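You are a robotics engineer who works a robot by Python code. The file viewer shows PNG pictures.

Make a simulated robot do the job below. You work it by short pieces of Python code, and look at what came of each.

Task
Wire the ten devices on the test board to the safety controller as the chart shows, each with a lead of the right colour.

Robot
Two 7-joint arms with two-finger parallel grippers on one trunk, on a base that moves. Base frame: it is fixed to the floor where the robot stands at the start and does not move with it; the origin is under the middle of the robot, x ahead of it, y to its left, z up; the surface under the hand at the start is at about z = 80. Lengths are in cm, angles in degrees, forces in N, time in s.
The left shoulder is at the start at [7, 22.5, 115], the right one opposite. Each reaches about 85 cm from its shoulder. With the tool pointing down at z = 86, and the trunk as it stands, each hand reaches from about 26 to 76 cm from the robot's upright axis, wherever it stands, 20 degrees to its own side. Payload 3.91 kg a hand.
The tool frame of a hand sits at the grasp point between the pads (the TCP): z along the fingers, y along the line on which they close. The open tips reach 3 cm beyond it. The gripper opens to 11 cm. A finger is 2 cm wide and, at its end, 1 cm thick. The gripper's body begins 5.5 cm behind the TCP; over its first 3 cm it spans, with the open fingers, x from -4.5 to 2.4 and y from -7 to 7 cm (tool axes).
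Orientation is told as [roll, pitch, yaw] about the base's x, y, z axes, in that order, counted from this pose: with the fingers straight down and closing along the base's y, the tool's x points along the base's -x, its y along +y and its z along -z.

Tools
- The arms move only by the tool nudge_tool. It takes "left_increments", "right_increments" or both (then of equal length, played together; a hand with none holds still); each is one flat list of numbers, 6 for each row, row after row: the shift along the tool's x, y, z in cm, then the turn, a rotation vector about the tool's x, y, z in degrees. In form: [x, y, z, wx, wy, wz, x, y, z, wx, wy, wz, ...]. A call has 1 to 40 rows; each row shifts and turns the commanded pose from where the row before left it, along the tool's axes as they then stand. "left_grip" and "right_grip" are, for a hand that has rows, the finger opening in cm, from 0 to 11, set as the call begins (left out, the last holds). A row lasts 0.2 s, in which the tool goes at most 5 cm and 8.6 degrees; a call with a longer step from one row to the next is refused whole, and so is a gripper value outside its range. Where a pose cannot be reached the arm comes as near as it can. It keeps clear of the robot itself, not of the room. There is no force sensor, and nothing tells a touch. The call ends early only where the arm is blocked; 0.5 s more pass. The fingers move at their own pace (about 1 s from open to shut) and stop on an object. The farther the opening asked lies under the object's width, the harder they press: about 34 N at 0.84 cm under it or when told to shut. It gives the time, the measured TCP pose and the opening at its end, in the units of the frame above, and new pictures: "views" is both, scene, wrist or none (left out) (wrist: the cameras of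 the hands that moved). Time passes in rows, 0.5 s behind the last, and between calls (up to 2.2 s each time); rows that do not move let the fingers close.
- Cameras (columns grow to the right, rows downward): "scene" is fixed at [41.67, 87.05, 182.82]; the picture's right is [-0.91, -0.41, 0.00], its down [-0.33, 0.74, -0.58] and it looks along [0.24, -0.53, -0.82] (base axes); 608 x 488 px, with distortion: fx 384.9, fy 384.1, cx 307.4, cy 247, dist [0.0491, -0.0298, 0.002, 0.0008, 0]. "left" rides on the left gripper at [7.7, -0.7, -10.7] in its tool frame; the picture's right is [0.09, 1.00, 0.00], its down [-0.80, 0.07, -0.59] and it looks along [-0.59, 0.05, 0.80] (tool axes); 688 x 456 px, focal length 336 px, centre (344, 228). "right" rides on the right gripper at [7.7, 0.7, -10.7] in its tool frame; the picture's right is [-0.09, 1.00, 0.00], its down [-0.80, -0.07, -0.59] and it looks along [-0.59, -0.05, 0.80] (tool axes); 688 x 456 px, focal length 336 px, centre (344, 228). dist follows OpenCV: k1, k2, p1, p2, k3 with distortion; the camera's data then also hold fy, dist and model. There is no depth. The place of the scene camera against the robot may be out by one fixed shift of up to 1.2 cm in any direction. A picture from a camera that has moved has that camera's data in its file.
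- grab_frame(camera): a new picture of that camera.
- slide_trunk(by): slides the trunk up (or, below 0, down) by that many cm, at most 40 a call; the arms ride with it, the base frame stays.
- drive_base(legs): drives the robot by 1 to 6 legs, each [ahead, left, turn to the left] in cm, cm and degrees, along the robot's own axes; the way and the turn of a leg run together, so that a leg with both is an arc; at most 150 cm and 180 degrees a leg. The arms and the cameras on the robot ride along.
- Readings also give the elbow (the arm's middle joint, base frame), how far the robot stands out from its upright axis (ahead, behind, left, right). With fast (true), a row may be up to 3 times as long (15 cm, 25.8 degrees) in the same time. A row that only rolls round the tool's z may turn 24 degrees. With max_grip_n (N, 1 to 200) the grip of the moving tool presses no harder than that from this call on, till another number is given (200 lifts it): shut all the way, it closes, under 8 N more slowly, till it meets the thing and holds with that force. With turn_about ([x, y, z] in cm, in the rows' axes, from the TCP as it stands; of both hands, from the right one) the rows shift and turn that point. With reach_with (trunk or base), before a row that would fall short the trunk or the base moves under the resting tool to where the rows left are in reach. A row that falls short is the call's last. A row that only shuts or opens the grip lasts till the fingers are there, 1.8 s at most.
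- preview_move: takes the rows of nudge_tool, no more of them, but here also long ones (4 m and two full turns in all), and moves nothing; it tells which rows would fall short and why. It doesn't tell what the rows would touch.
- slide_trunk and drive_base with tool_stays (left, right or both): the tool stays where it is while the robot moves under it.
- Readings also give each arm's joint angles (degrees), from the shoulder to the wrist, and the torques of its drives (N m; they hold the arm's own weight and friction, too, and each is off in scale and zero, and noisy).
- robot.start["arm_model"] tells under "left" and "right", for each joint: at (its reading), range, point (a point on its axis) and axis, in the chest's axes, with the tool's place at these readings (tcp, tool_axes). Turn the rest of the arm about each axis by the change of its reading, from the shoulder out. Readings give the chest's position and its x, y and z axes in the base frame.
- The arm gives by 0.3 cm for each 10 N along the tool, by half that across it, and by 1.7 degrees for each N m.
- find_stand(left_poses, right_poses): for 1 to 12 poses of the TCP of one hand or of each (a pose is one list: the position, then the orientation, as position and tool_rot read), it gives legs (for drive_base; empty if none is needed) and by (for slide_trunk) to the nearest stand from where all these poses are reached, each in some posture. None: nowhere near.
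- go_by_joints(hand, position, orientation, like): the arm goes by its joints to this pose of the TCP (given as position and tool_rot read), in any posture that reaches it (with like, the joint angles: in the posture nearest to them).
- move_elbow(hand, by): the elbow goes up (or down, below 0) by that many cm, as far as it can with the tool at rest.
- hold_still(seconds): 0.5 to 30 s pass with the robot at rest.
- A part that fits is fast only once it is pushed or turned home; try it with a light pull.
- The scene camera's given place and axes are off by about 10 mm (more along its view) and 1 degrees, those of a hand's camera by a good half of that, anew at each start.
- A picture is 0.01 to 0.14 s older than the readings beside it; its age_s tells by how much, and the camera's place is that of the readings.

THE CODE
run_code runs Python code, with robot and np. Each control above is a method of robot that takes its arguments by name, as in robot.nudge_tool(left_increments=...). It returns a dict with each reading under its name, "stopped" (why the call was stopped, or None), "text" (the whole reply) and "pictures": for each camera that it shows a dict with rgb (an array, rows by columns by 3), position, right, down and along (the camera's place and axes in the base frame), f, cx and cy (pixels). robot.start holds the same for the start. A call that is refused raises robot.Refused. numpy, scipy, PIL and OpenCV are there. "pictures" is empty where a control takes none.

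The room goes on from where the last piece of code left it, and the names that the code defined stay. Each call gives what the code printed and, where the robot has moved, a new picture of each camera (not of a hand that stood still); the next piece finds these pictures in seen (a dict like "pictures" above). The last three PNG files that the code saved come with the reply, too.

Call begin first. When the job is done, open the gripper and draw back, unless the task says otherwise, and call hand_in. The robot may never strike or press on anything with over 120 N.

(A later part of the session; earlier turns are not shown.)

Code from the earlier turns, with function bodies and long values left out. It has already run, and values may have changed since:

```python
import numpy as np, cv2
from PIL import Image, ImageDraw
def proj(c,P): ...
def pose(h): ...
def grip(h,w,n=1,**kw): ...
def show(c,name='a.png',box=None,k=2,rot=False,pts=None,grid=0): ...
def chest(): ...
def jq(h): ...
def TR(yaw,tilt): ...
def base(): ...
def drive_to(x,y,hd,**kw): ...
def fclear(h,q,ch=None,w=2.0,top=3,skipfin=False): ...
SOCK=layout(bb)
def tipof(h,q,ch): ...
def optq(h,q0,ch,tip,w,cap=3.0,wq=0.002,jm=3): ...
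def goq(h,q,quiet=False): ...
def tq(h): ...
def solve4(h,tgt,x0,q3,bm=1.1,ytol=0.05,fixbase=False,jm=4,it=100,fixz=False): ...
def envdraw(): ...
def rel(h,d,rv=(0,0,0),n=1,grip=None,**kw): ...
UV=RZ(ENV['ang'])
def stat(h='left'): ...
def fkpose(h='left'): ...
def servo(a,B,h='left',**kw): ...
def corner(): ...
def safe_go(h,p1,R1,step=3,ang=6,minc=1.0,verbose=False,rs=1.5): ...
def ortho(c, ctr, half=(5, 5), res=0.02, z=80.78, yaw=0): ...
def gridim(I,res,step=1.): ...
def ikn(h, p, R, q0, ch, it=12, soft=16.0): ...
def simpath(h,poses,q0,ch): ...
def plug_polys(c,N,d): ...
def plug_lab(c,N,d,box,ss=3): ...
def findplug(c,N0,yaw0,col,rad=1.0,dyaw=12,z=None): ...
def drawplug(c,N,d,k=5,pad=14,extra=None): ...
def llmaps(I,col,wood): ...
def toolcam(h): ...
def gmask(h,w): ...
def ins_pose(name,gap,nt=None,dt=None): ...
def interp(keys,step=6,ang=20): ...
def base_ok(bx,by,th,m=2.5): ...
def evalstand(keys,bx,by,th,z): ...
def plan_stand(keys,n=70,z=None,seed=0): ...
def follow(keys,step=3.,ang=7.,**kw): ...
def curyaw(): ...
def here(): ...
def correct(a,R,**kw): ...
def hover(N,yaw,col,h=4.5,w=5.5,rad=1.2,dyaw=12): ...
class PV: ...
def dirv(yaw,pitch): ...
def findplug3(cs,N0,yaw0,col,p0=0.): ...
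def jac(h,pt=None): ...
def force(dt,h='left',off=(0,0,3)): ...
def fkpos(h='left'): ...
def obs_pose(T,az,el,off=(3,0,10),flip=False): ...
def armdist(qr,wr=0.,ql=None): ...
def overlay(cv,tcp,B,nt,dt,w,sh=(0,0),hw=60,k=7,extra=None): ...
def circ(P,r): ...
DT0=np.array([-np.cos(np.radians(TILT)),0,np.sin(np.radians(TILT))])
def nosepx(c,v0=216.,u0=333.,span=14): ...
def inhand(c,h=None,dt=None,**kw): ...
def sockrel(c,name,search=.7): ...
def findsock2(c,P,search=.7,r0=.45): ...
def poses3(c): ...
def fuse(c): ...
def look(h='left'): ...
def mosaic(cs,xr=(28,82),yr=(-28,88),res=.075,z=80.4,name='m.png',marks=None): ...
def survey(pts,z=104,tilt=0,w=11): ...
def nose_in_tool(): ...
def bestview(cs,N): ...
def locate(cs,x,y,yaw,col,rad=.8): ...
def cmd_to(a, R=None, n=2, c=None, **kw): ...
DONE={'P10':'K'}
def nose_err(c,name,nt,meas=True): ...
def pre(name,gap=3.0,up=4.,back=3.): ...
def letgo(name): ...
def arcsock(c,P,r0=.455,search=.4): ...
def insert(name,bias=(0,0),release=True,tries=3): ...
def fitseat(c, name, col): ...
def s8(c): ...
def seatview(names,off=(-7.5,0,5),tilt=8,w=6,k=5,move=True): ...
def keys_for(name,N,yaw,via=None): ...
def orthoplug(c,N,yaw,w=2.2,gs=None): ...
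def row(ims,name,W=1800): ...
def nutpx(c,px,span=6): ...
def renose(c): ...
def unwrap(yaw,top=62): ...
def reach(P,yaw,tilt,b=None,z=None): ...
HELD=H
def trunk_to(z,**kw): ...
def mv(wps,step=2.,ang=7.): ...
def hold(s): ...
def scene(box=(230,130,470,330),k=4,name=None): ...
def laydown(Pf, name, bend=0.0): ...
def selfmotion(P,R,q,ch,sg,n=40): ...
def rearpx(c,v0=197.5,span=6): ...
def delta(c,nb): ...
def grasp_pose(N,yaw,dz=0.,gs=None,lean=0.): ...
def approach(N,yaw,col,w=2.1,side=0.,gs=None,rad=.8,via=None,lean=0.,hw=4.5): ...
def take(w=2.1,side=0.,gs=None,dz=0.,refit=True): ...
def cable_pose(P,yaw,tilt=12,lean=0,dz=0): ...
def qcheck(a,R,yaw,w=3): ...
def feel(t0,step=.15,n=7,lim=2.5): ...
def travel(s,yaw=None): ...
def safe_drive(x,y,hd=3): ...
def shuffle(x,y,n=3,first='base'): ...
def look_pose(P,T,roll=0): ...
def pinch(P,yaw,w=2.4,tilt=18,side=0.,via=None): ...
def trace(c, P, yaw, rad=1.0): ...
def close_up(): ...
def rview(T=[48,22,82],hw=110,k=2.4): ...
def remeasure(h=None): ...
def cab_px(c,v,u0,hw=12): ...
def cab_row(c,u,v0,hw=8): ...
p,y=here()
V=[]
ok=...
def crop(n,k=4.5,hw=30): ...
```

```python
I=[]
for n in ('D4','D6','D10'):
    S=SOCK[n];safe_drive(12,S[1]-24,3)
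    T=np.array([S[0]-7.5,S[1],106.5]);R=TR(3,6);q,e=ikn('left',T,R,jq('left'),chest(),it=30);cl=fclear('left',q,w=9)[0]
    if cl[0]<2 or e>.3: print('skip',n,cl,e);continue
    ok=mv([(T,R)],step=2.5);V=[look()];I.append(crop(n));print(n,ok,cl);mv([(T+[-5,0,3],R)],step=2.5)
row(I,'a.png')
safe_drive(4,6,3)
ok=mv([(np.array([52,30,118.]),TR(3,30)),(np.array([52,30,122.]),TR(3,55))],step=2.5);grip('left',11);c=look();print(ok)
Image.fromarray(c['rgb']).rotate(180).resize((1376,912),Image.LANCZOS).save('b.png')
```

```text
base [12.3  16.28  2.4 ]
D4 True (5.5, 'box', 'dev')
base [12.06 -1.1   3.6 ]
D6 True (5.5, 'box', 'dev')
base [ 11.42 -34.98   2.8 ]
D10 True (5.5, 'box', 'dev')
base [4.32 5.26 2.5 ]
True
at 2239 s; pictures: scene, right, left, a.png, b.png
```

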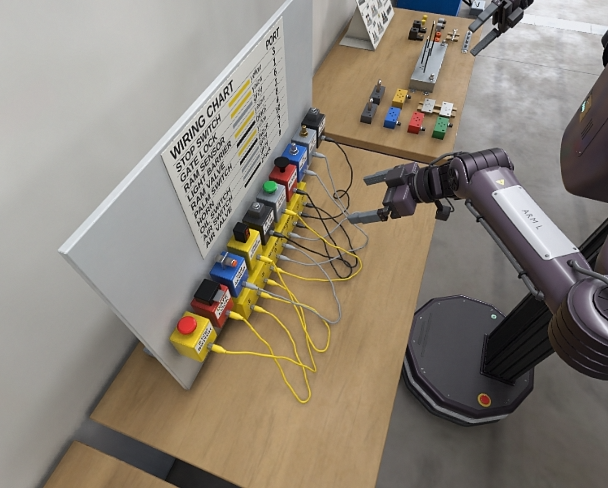

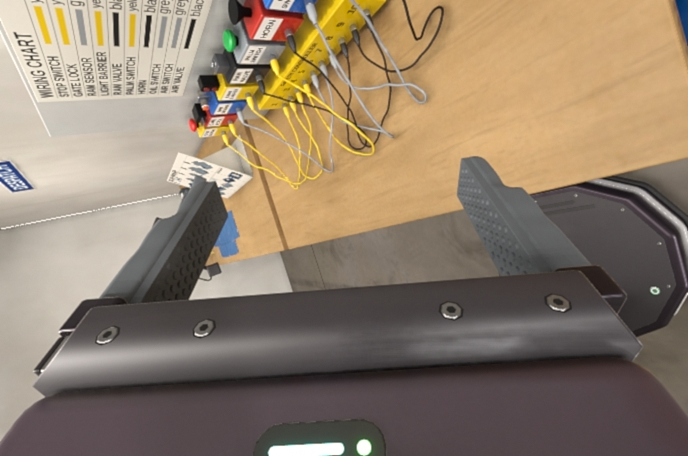

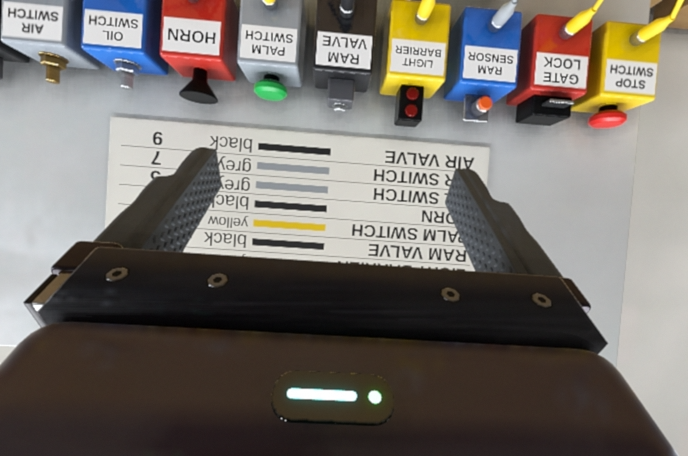

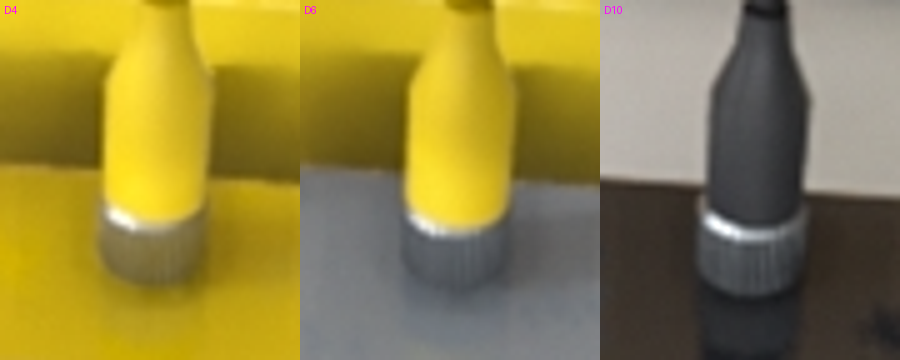

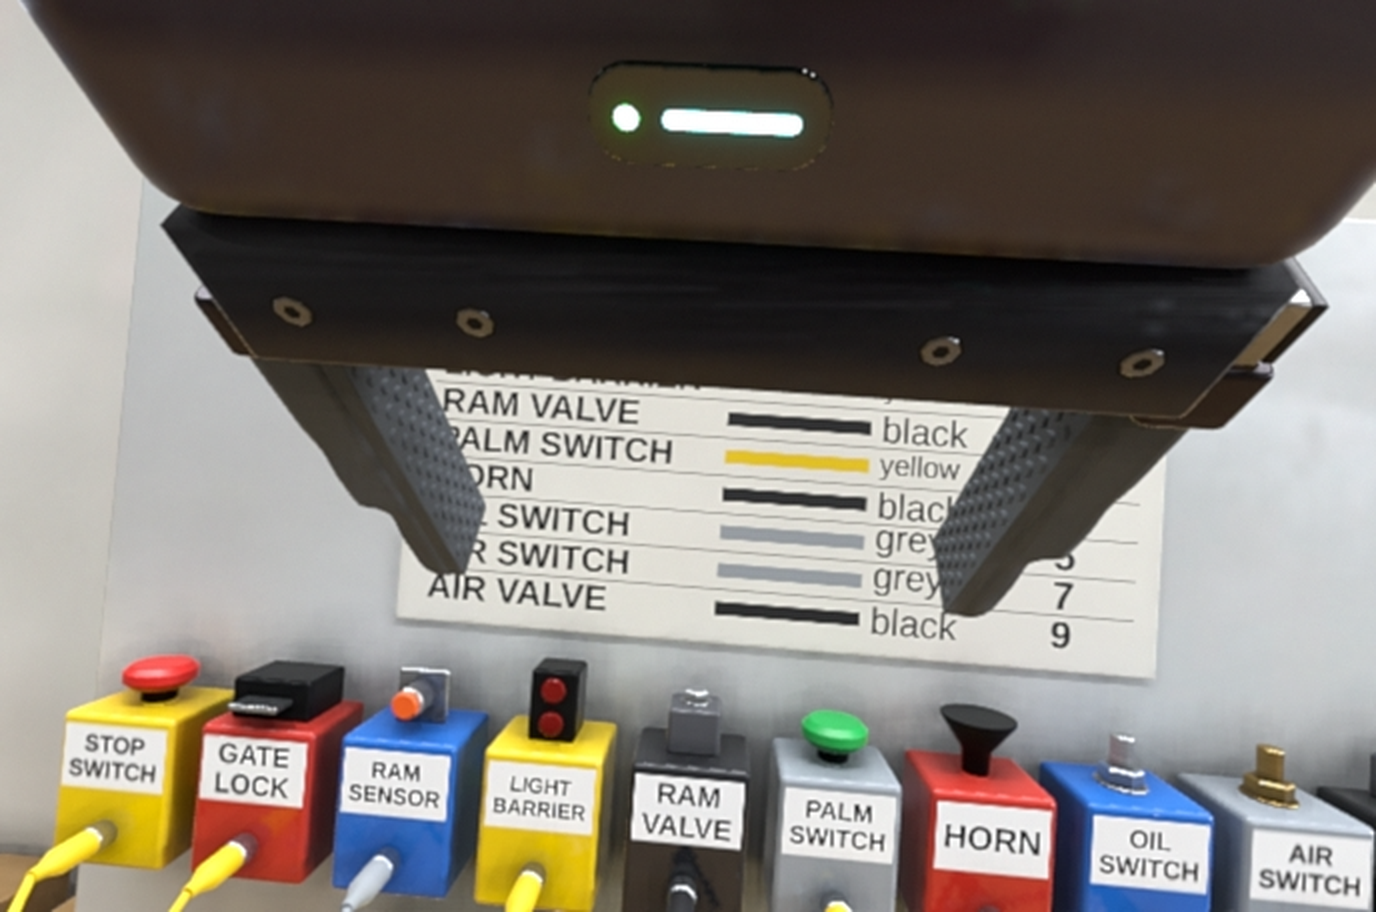

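```python
ok=mv([(np.array([52,30,118.]),TR(3,30)),(np.array([54,30,120.]),TR(3,3))],step=2.5);c=look();print(ok)
Image.fromarray(c['rgb'][:270]).rotate(180).resize((1720,675),Image.LANCZOS).save('a.png')
print(mv([(np.array([46,30,116.]),TR(3,10))],step=2.5))
drive_to(-14,6,3);hold(3)
print(base(),pose('left')[0],pose('right')[0],look()['w'],look('right')['w'],DONE)
scene((160,90,420,420),4).save('b.png')
```

```text
True
True
base [-13.84   6.85   2.3 ]
[-13.83   6.85   2.3 ] [ 28.02  30.79 116.08] [ 24.15 -30.49 130.15] 11.0 11.02 {'P10': 'K', 'P9': 'K', 'D10': 'K', 'P4': 'Y', 'P1': 'Y', 'D2': 'Y', 'P3': 'Y', 'D1': 'Y', 'P7': 'G', 'D9': 'G', 'P5': 'G', 'D8': 'G', 'P8': 'K', 'D7': 'K', 'P2': 'Y', 'D4': 'Y', 'P6': 'G', 'D3': 'G', 'D5': 'K', 'D6': 'Y'}
at 2248 s; pictures: scene, right, left, a.png, b.png
```

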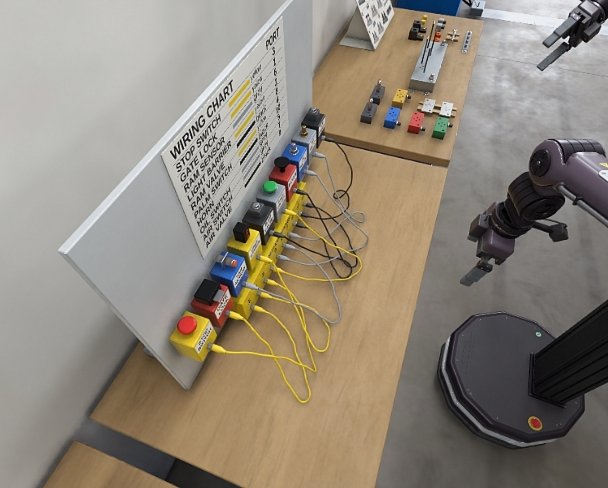

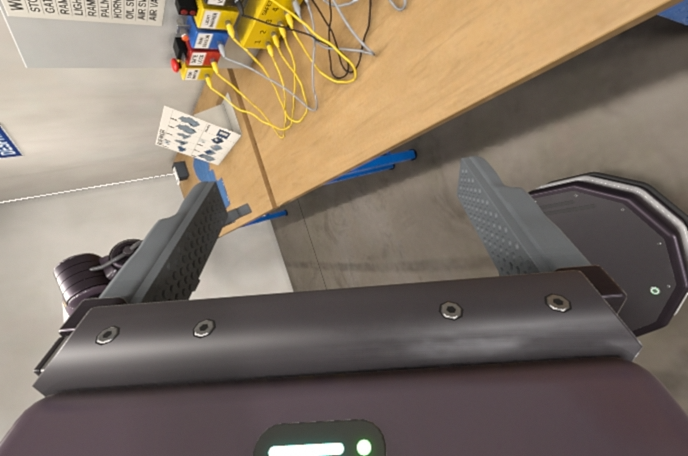

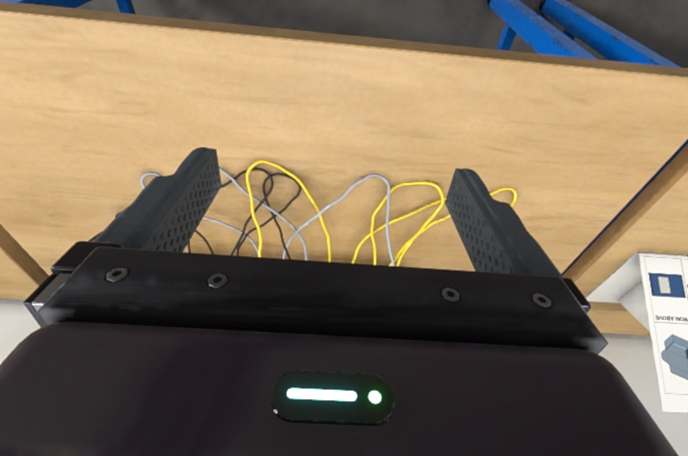

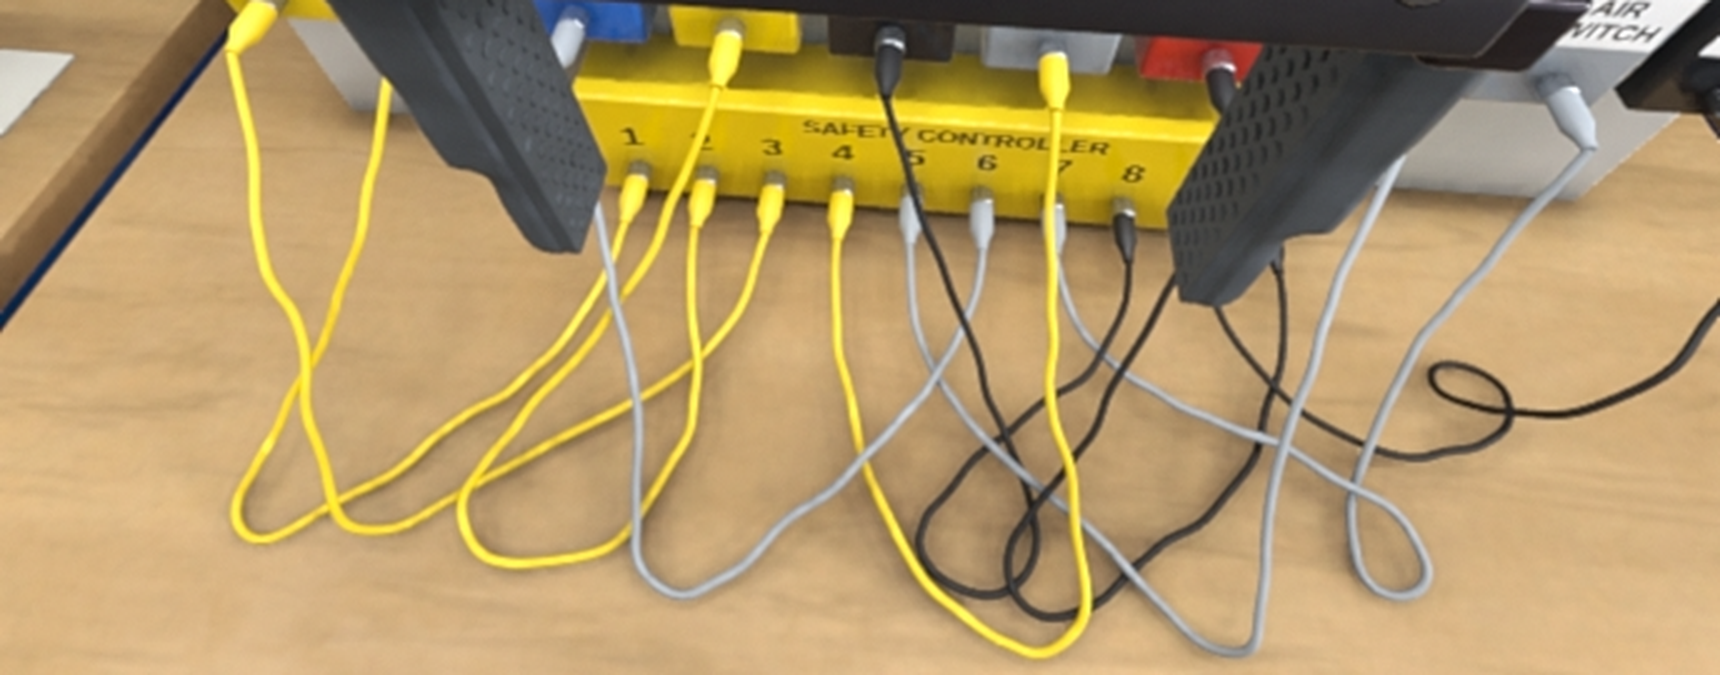

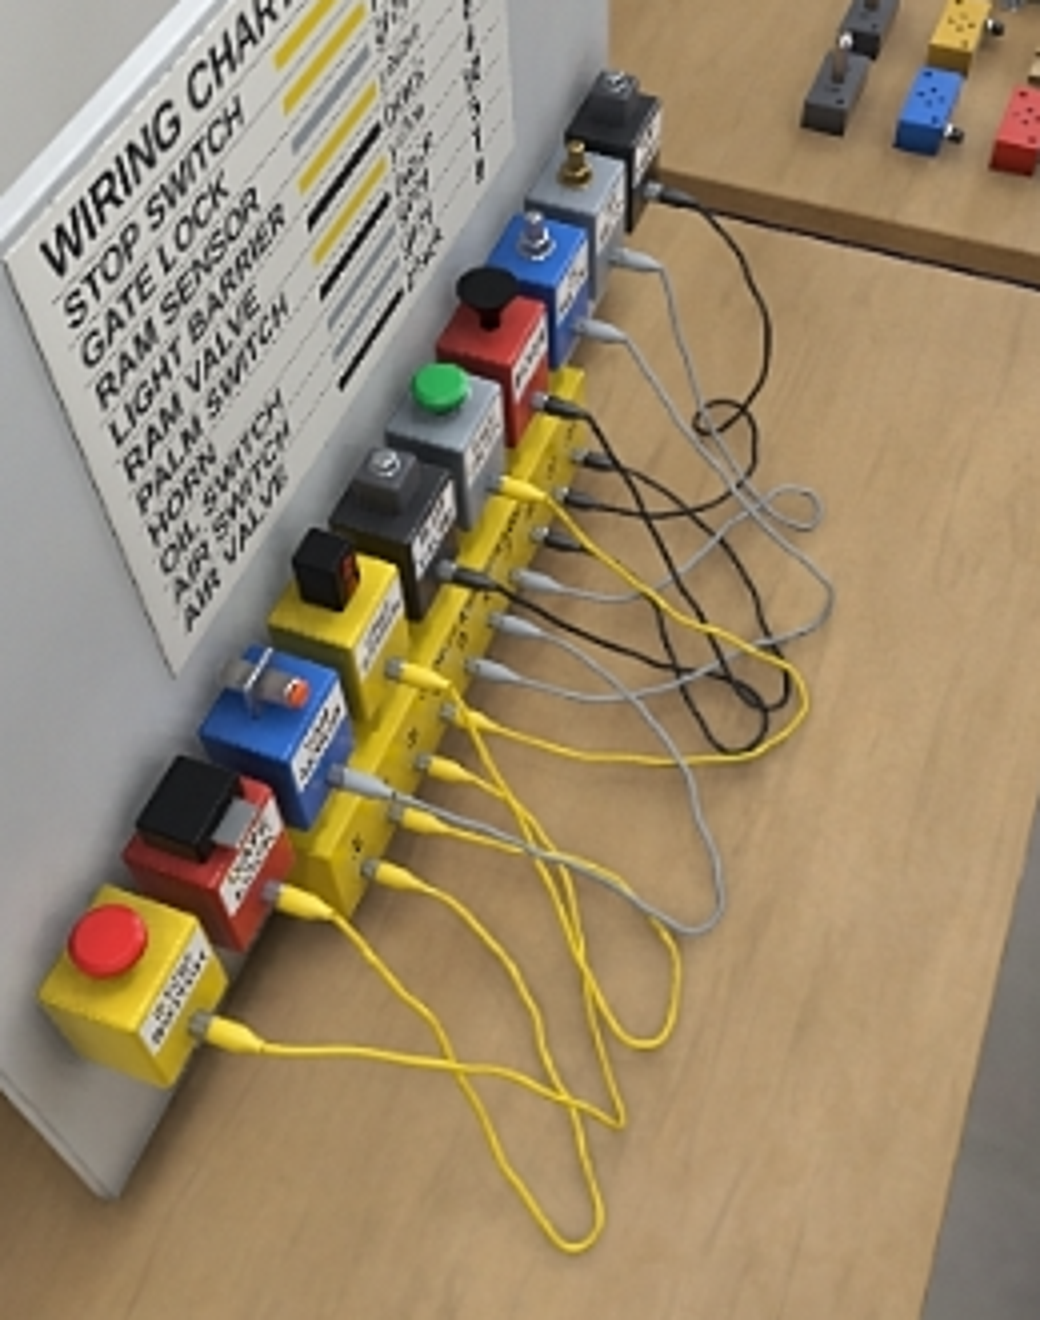

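Request:
hand_in()

```text
Handed in.
```

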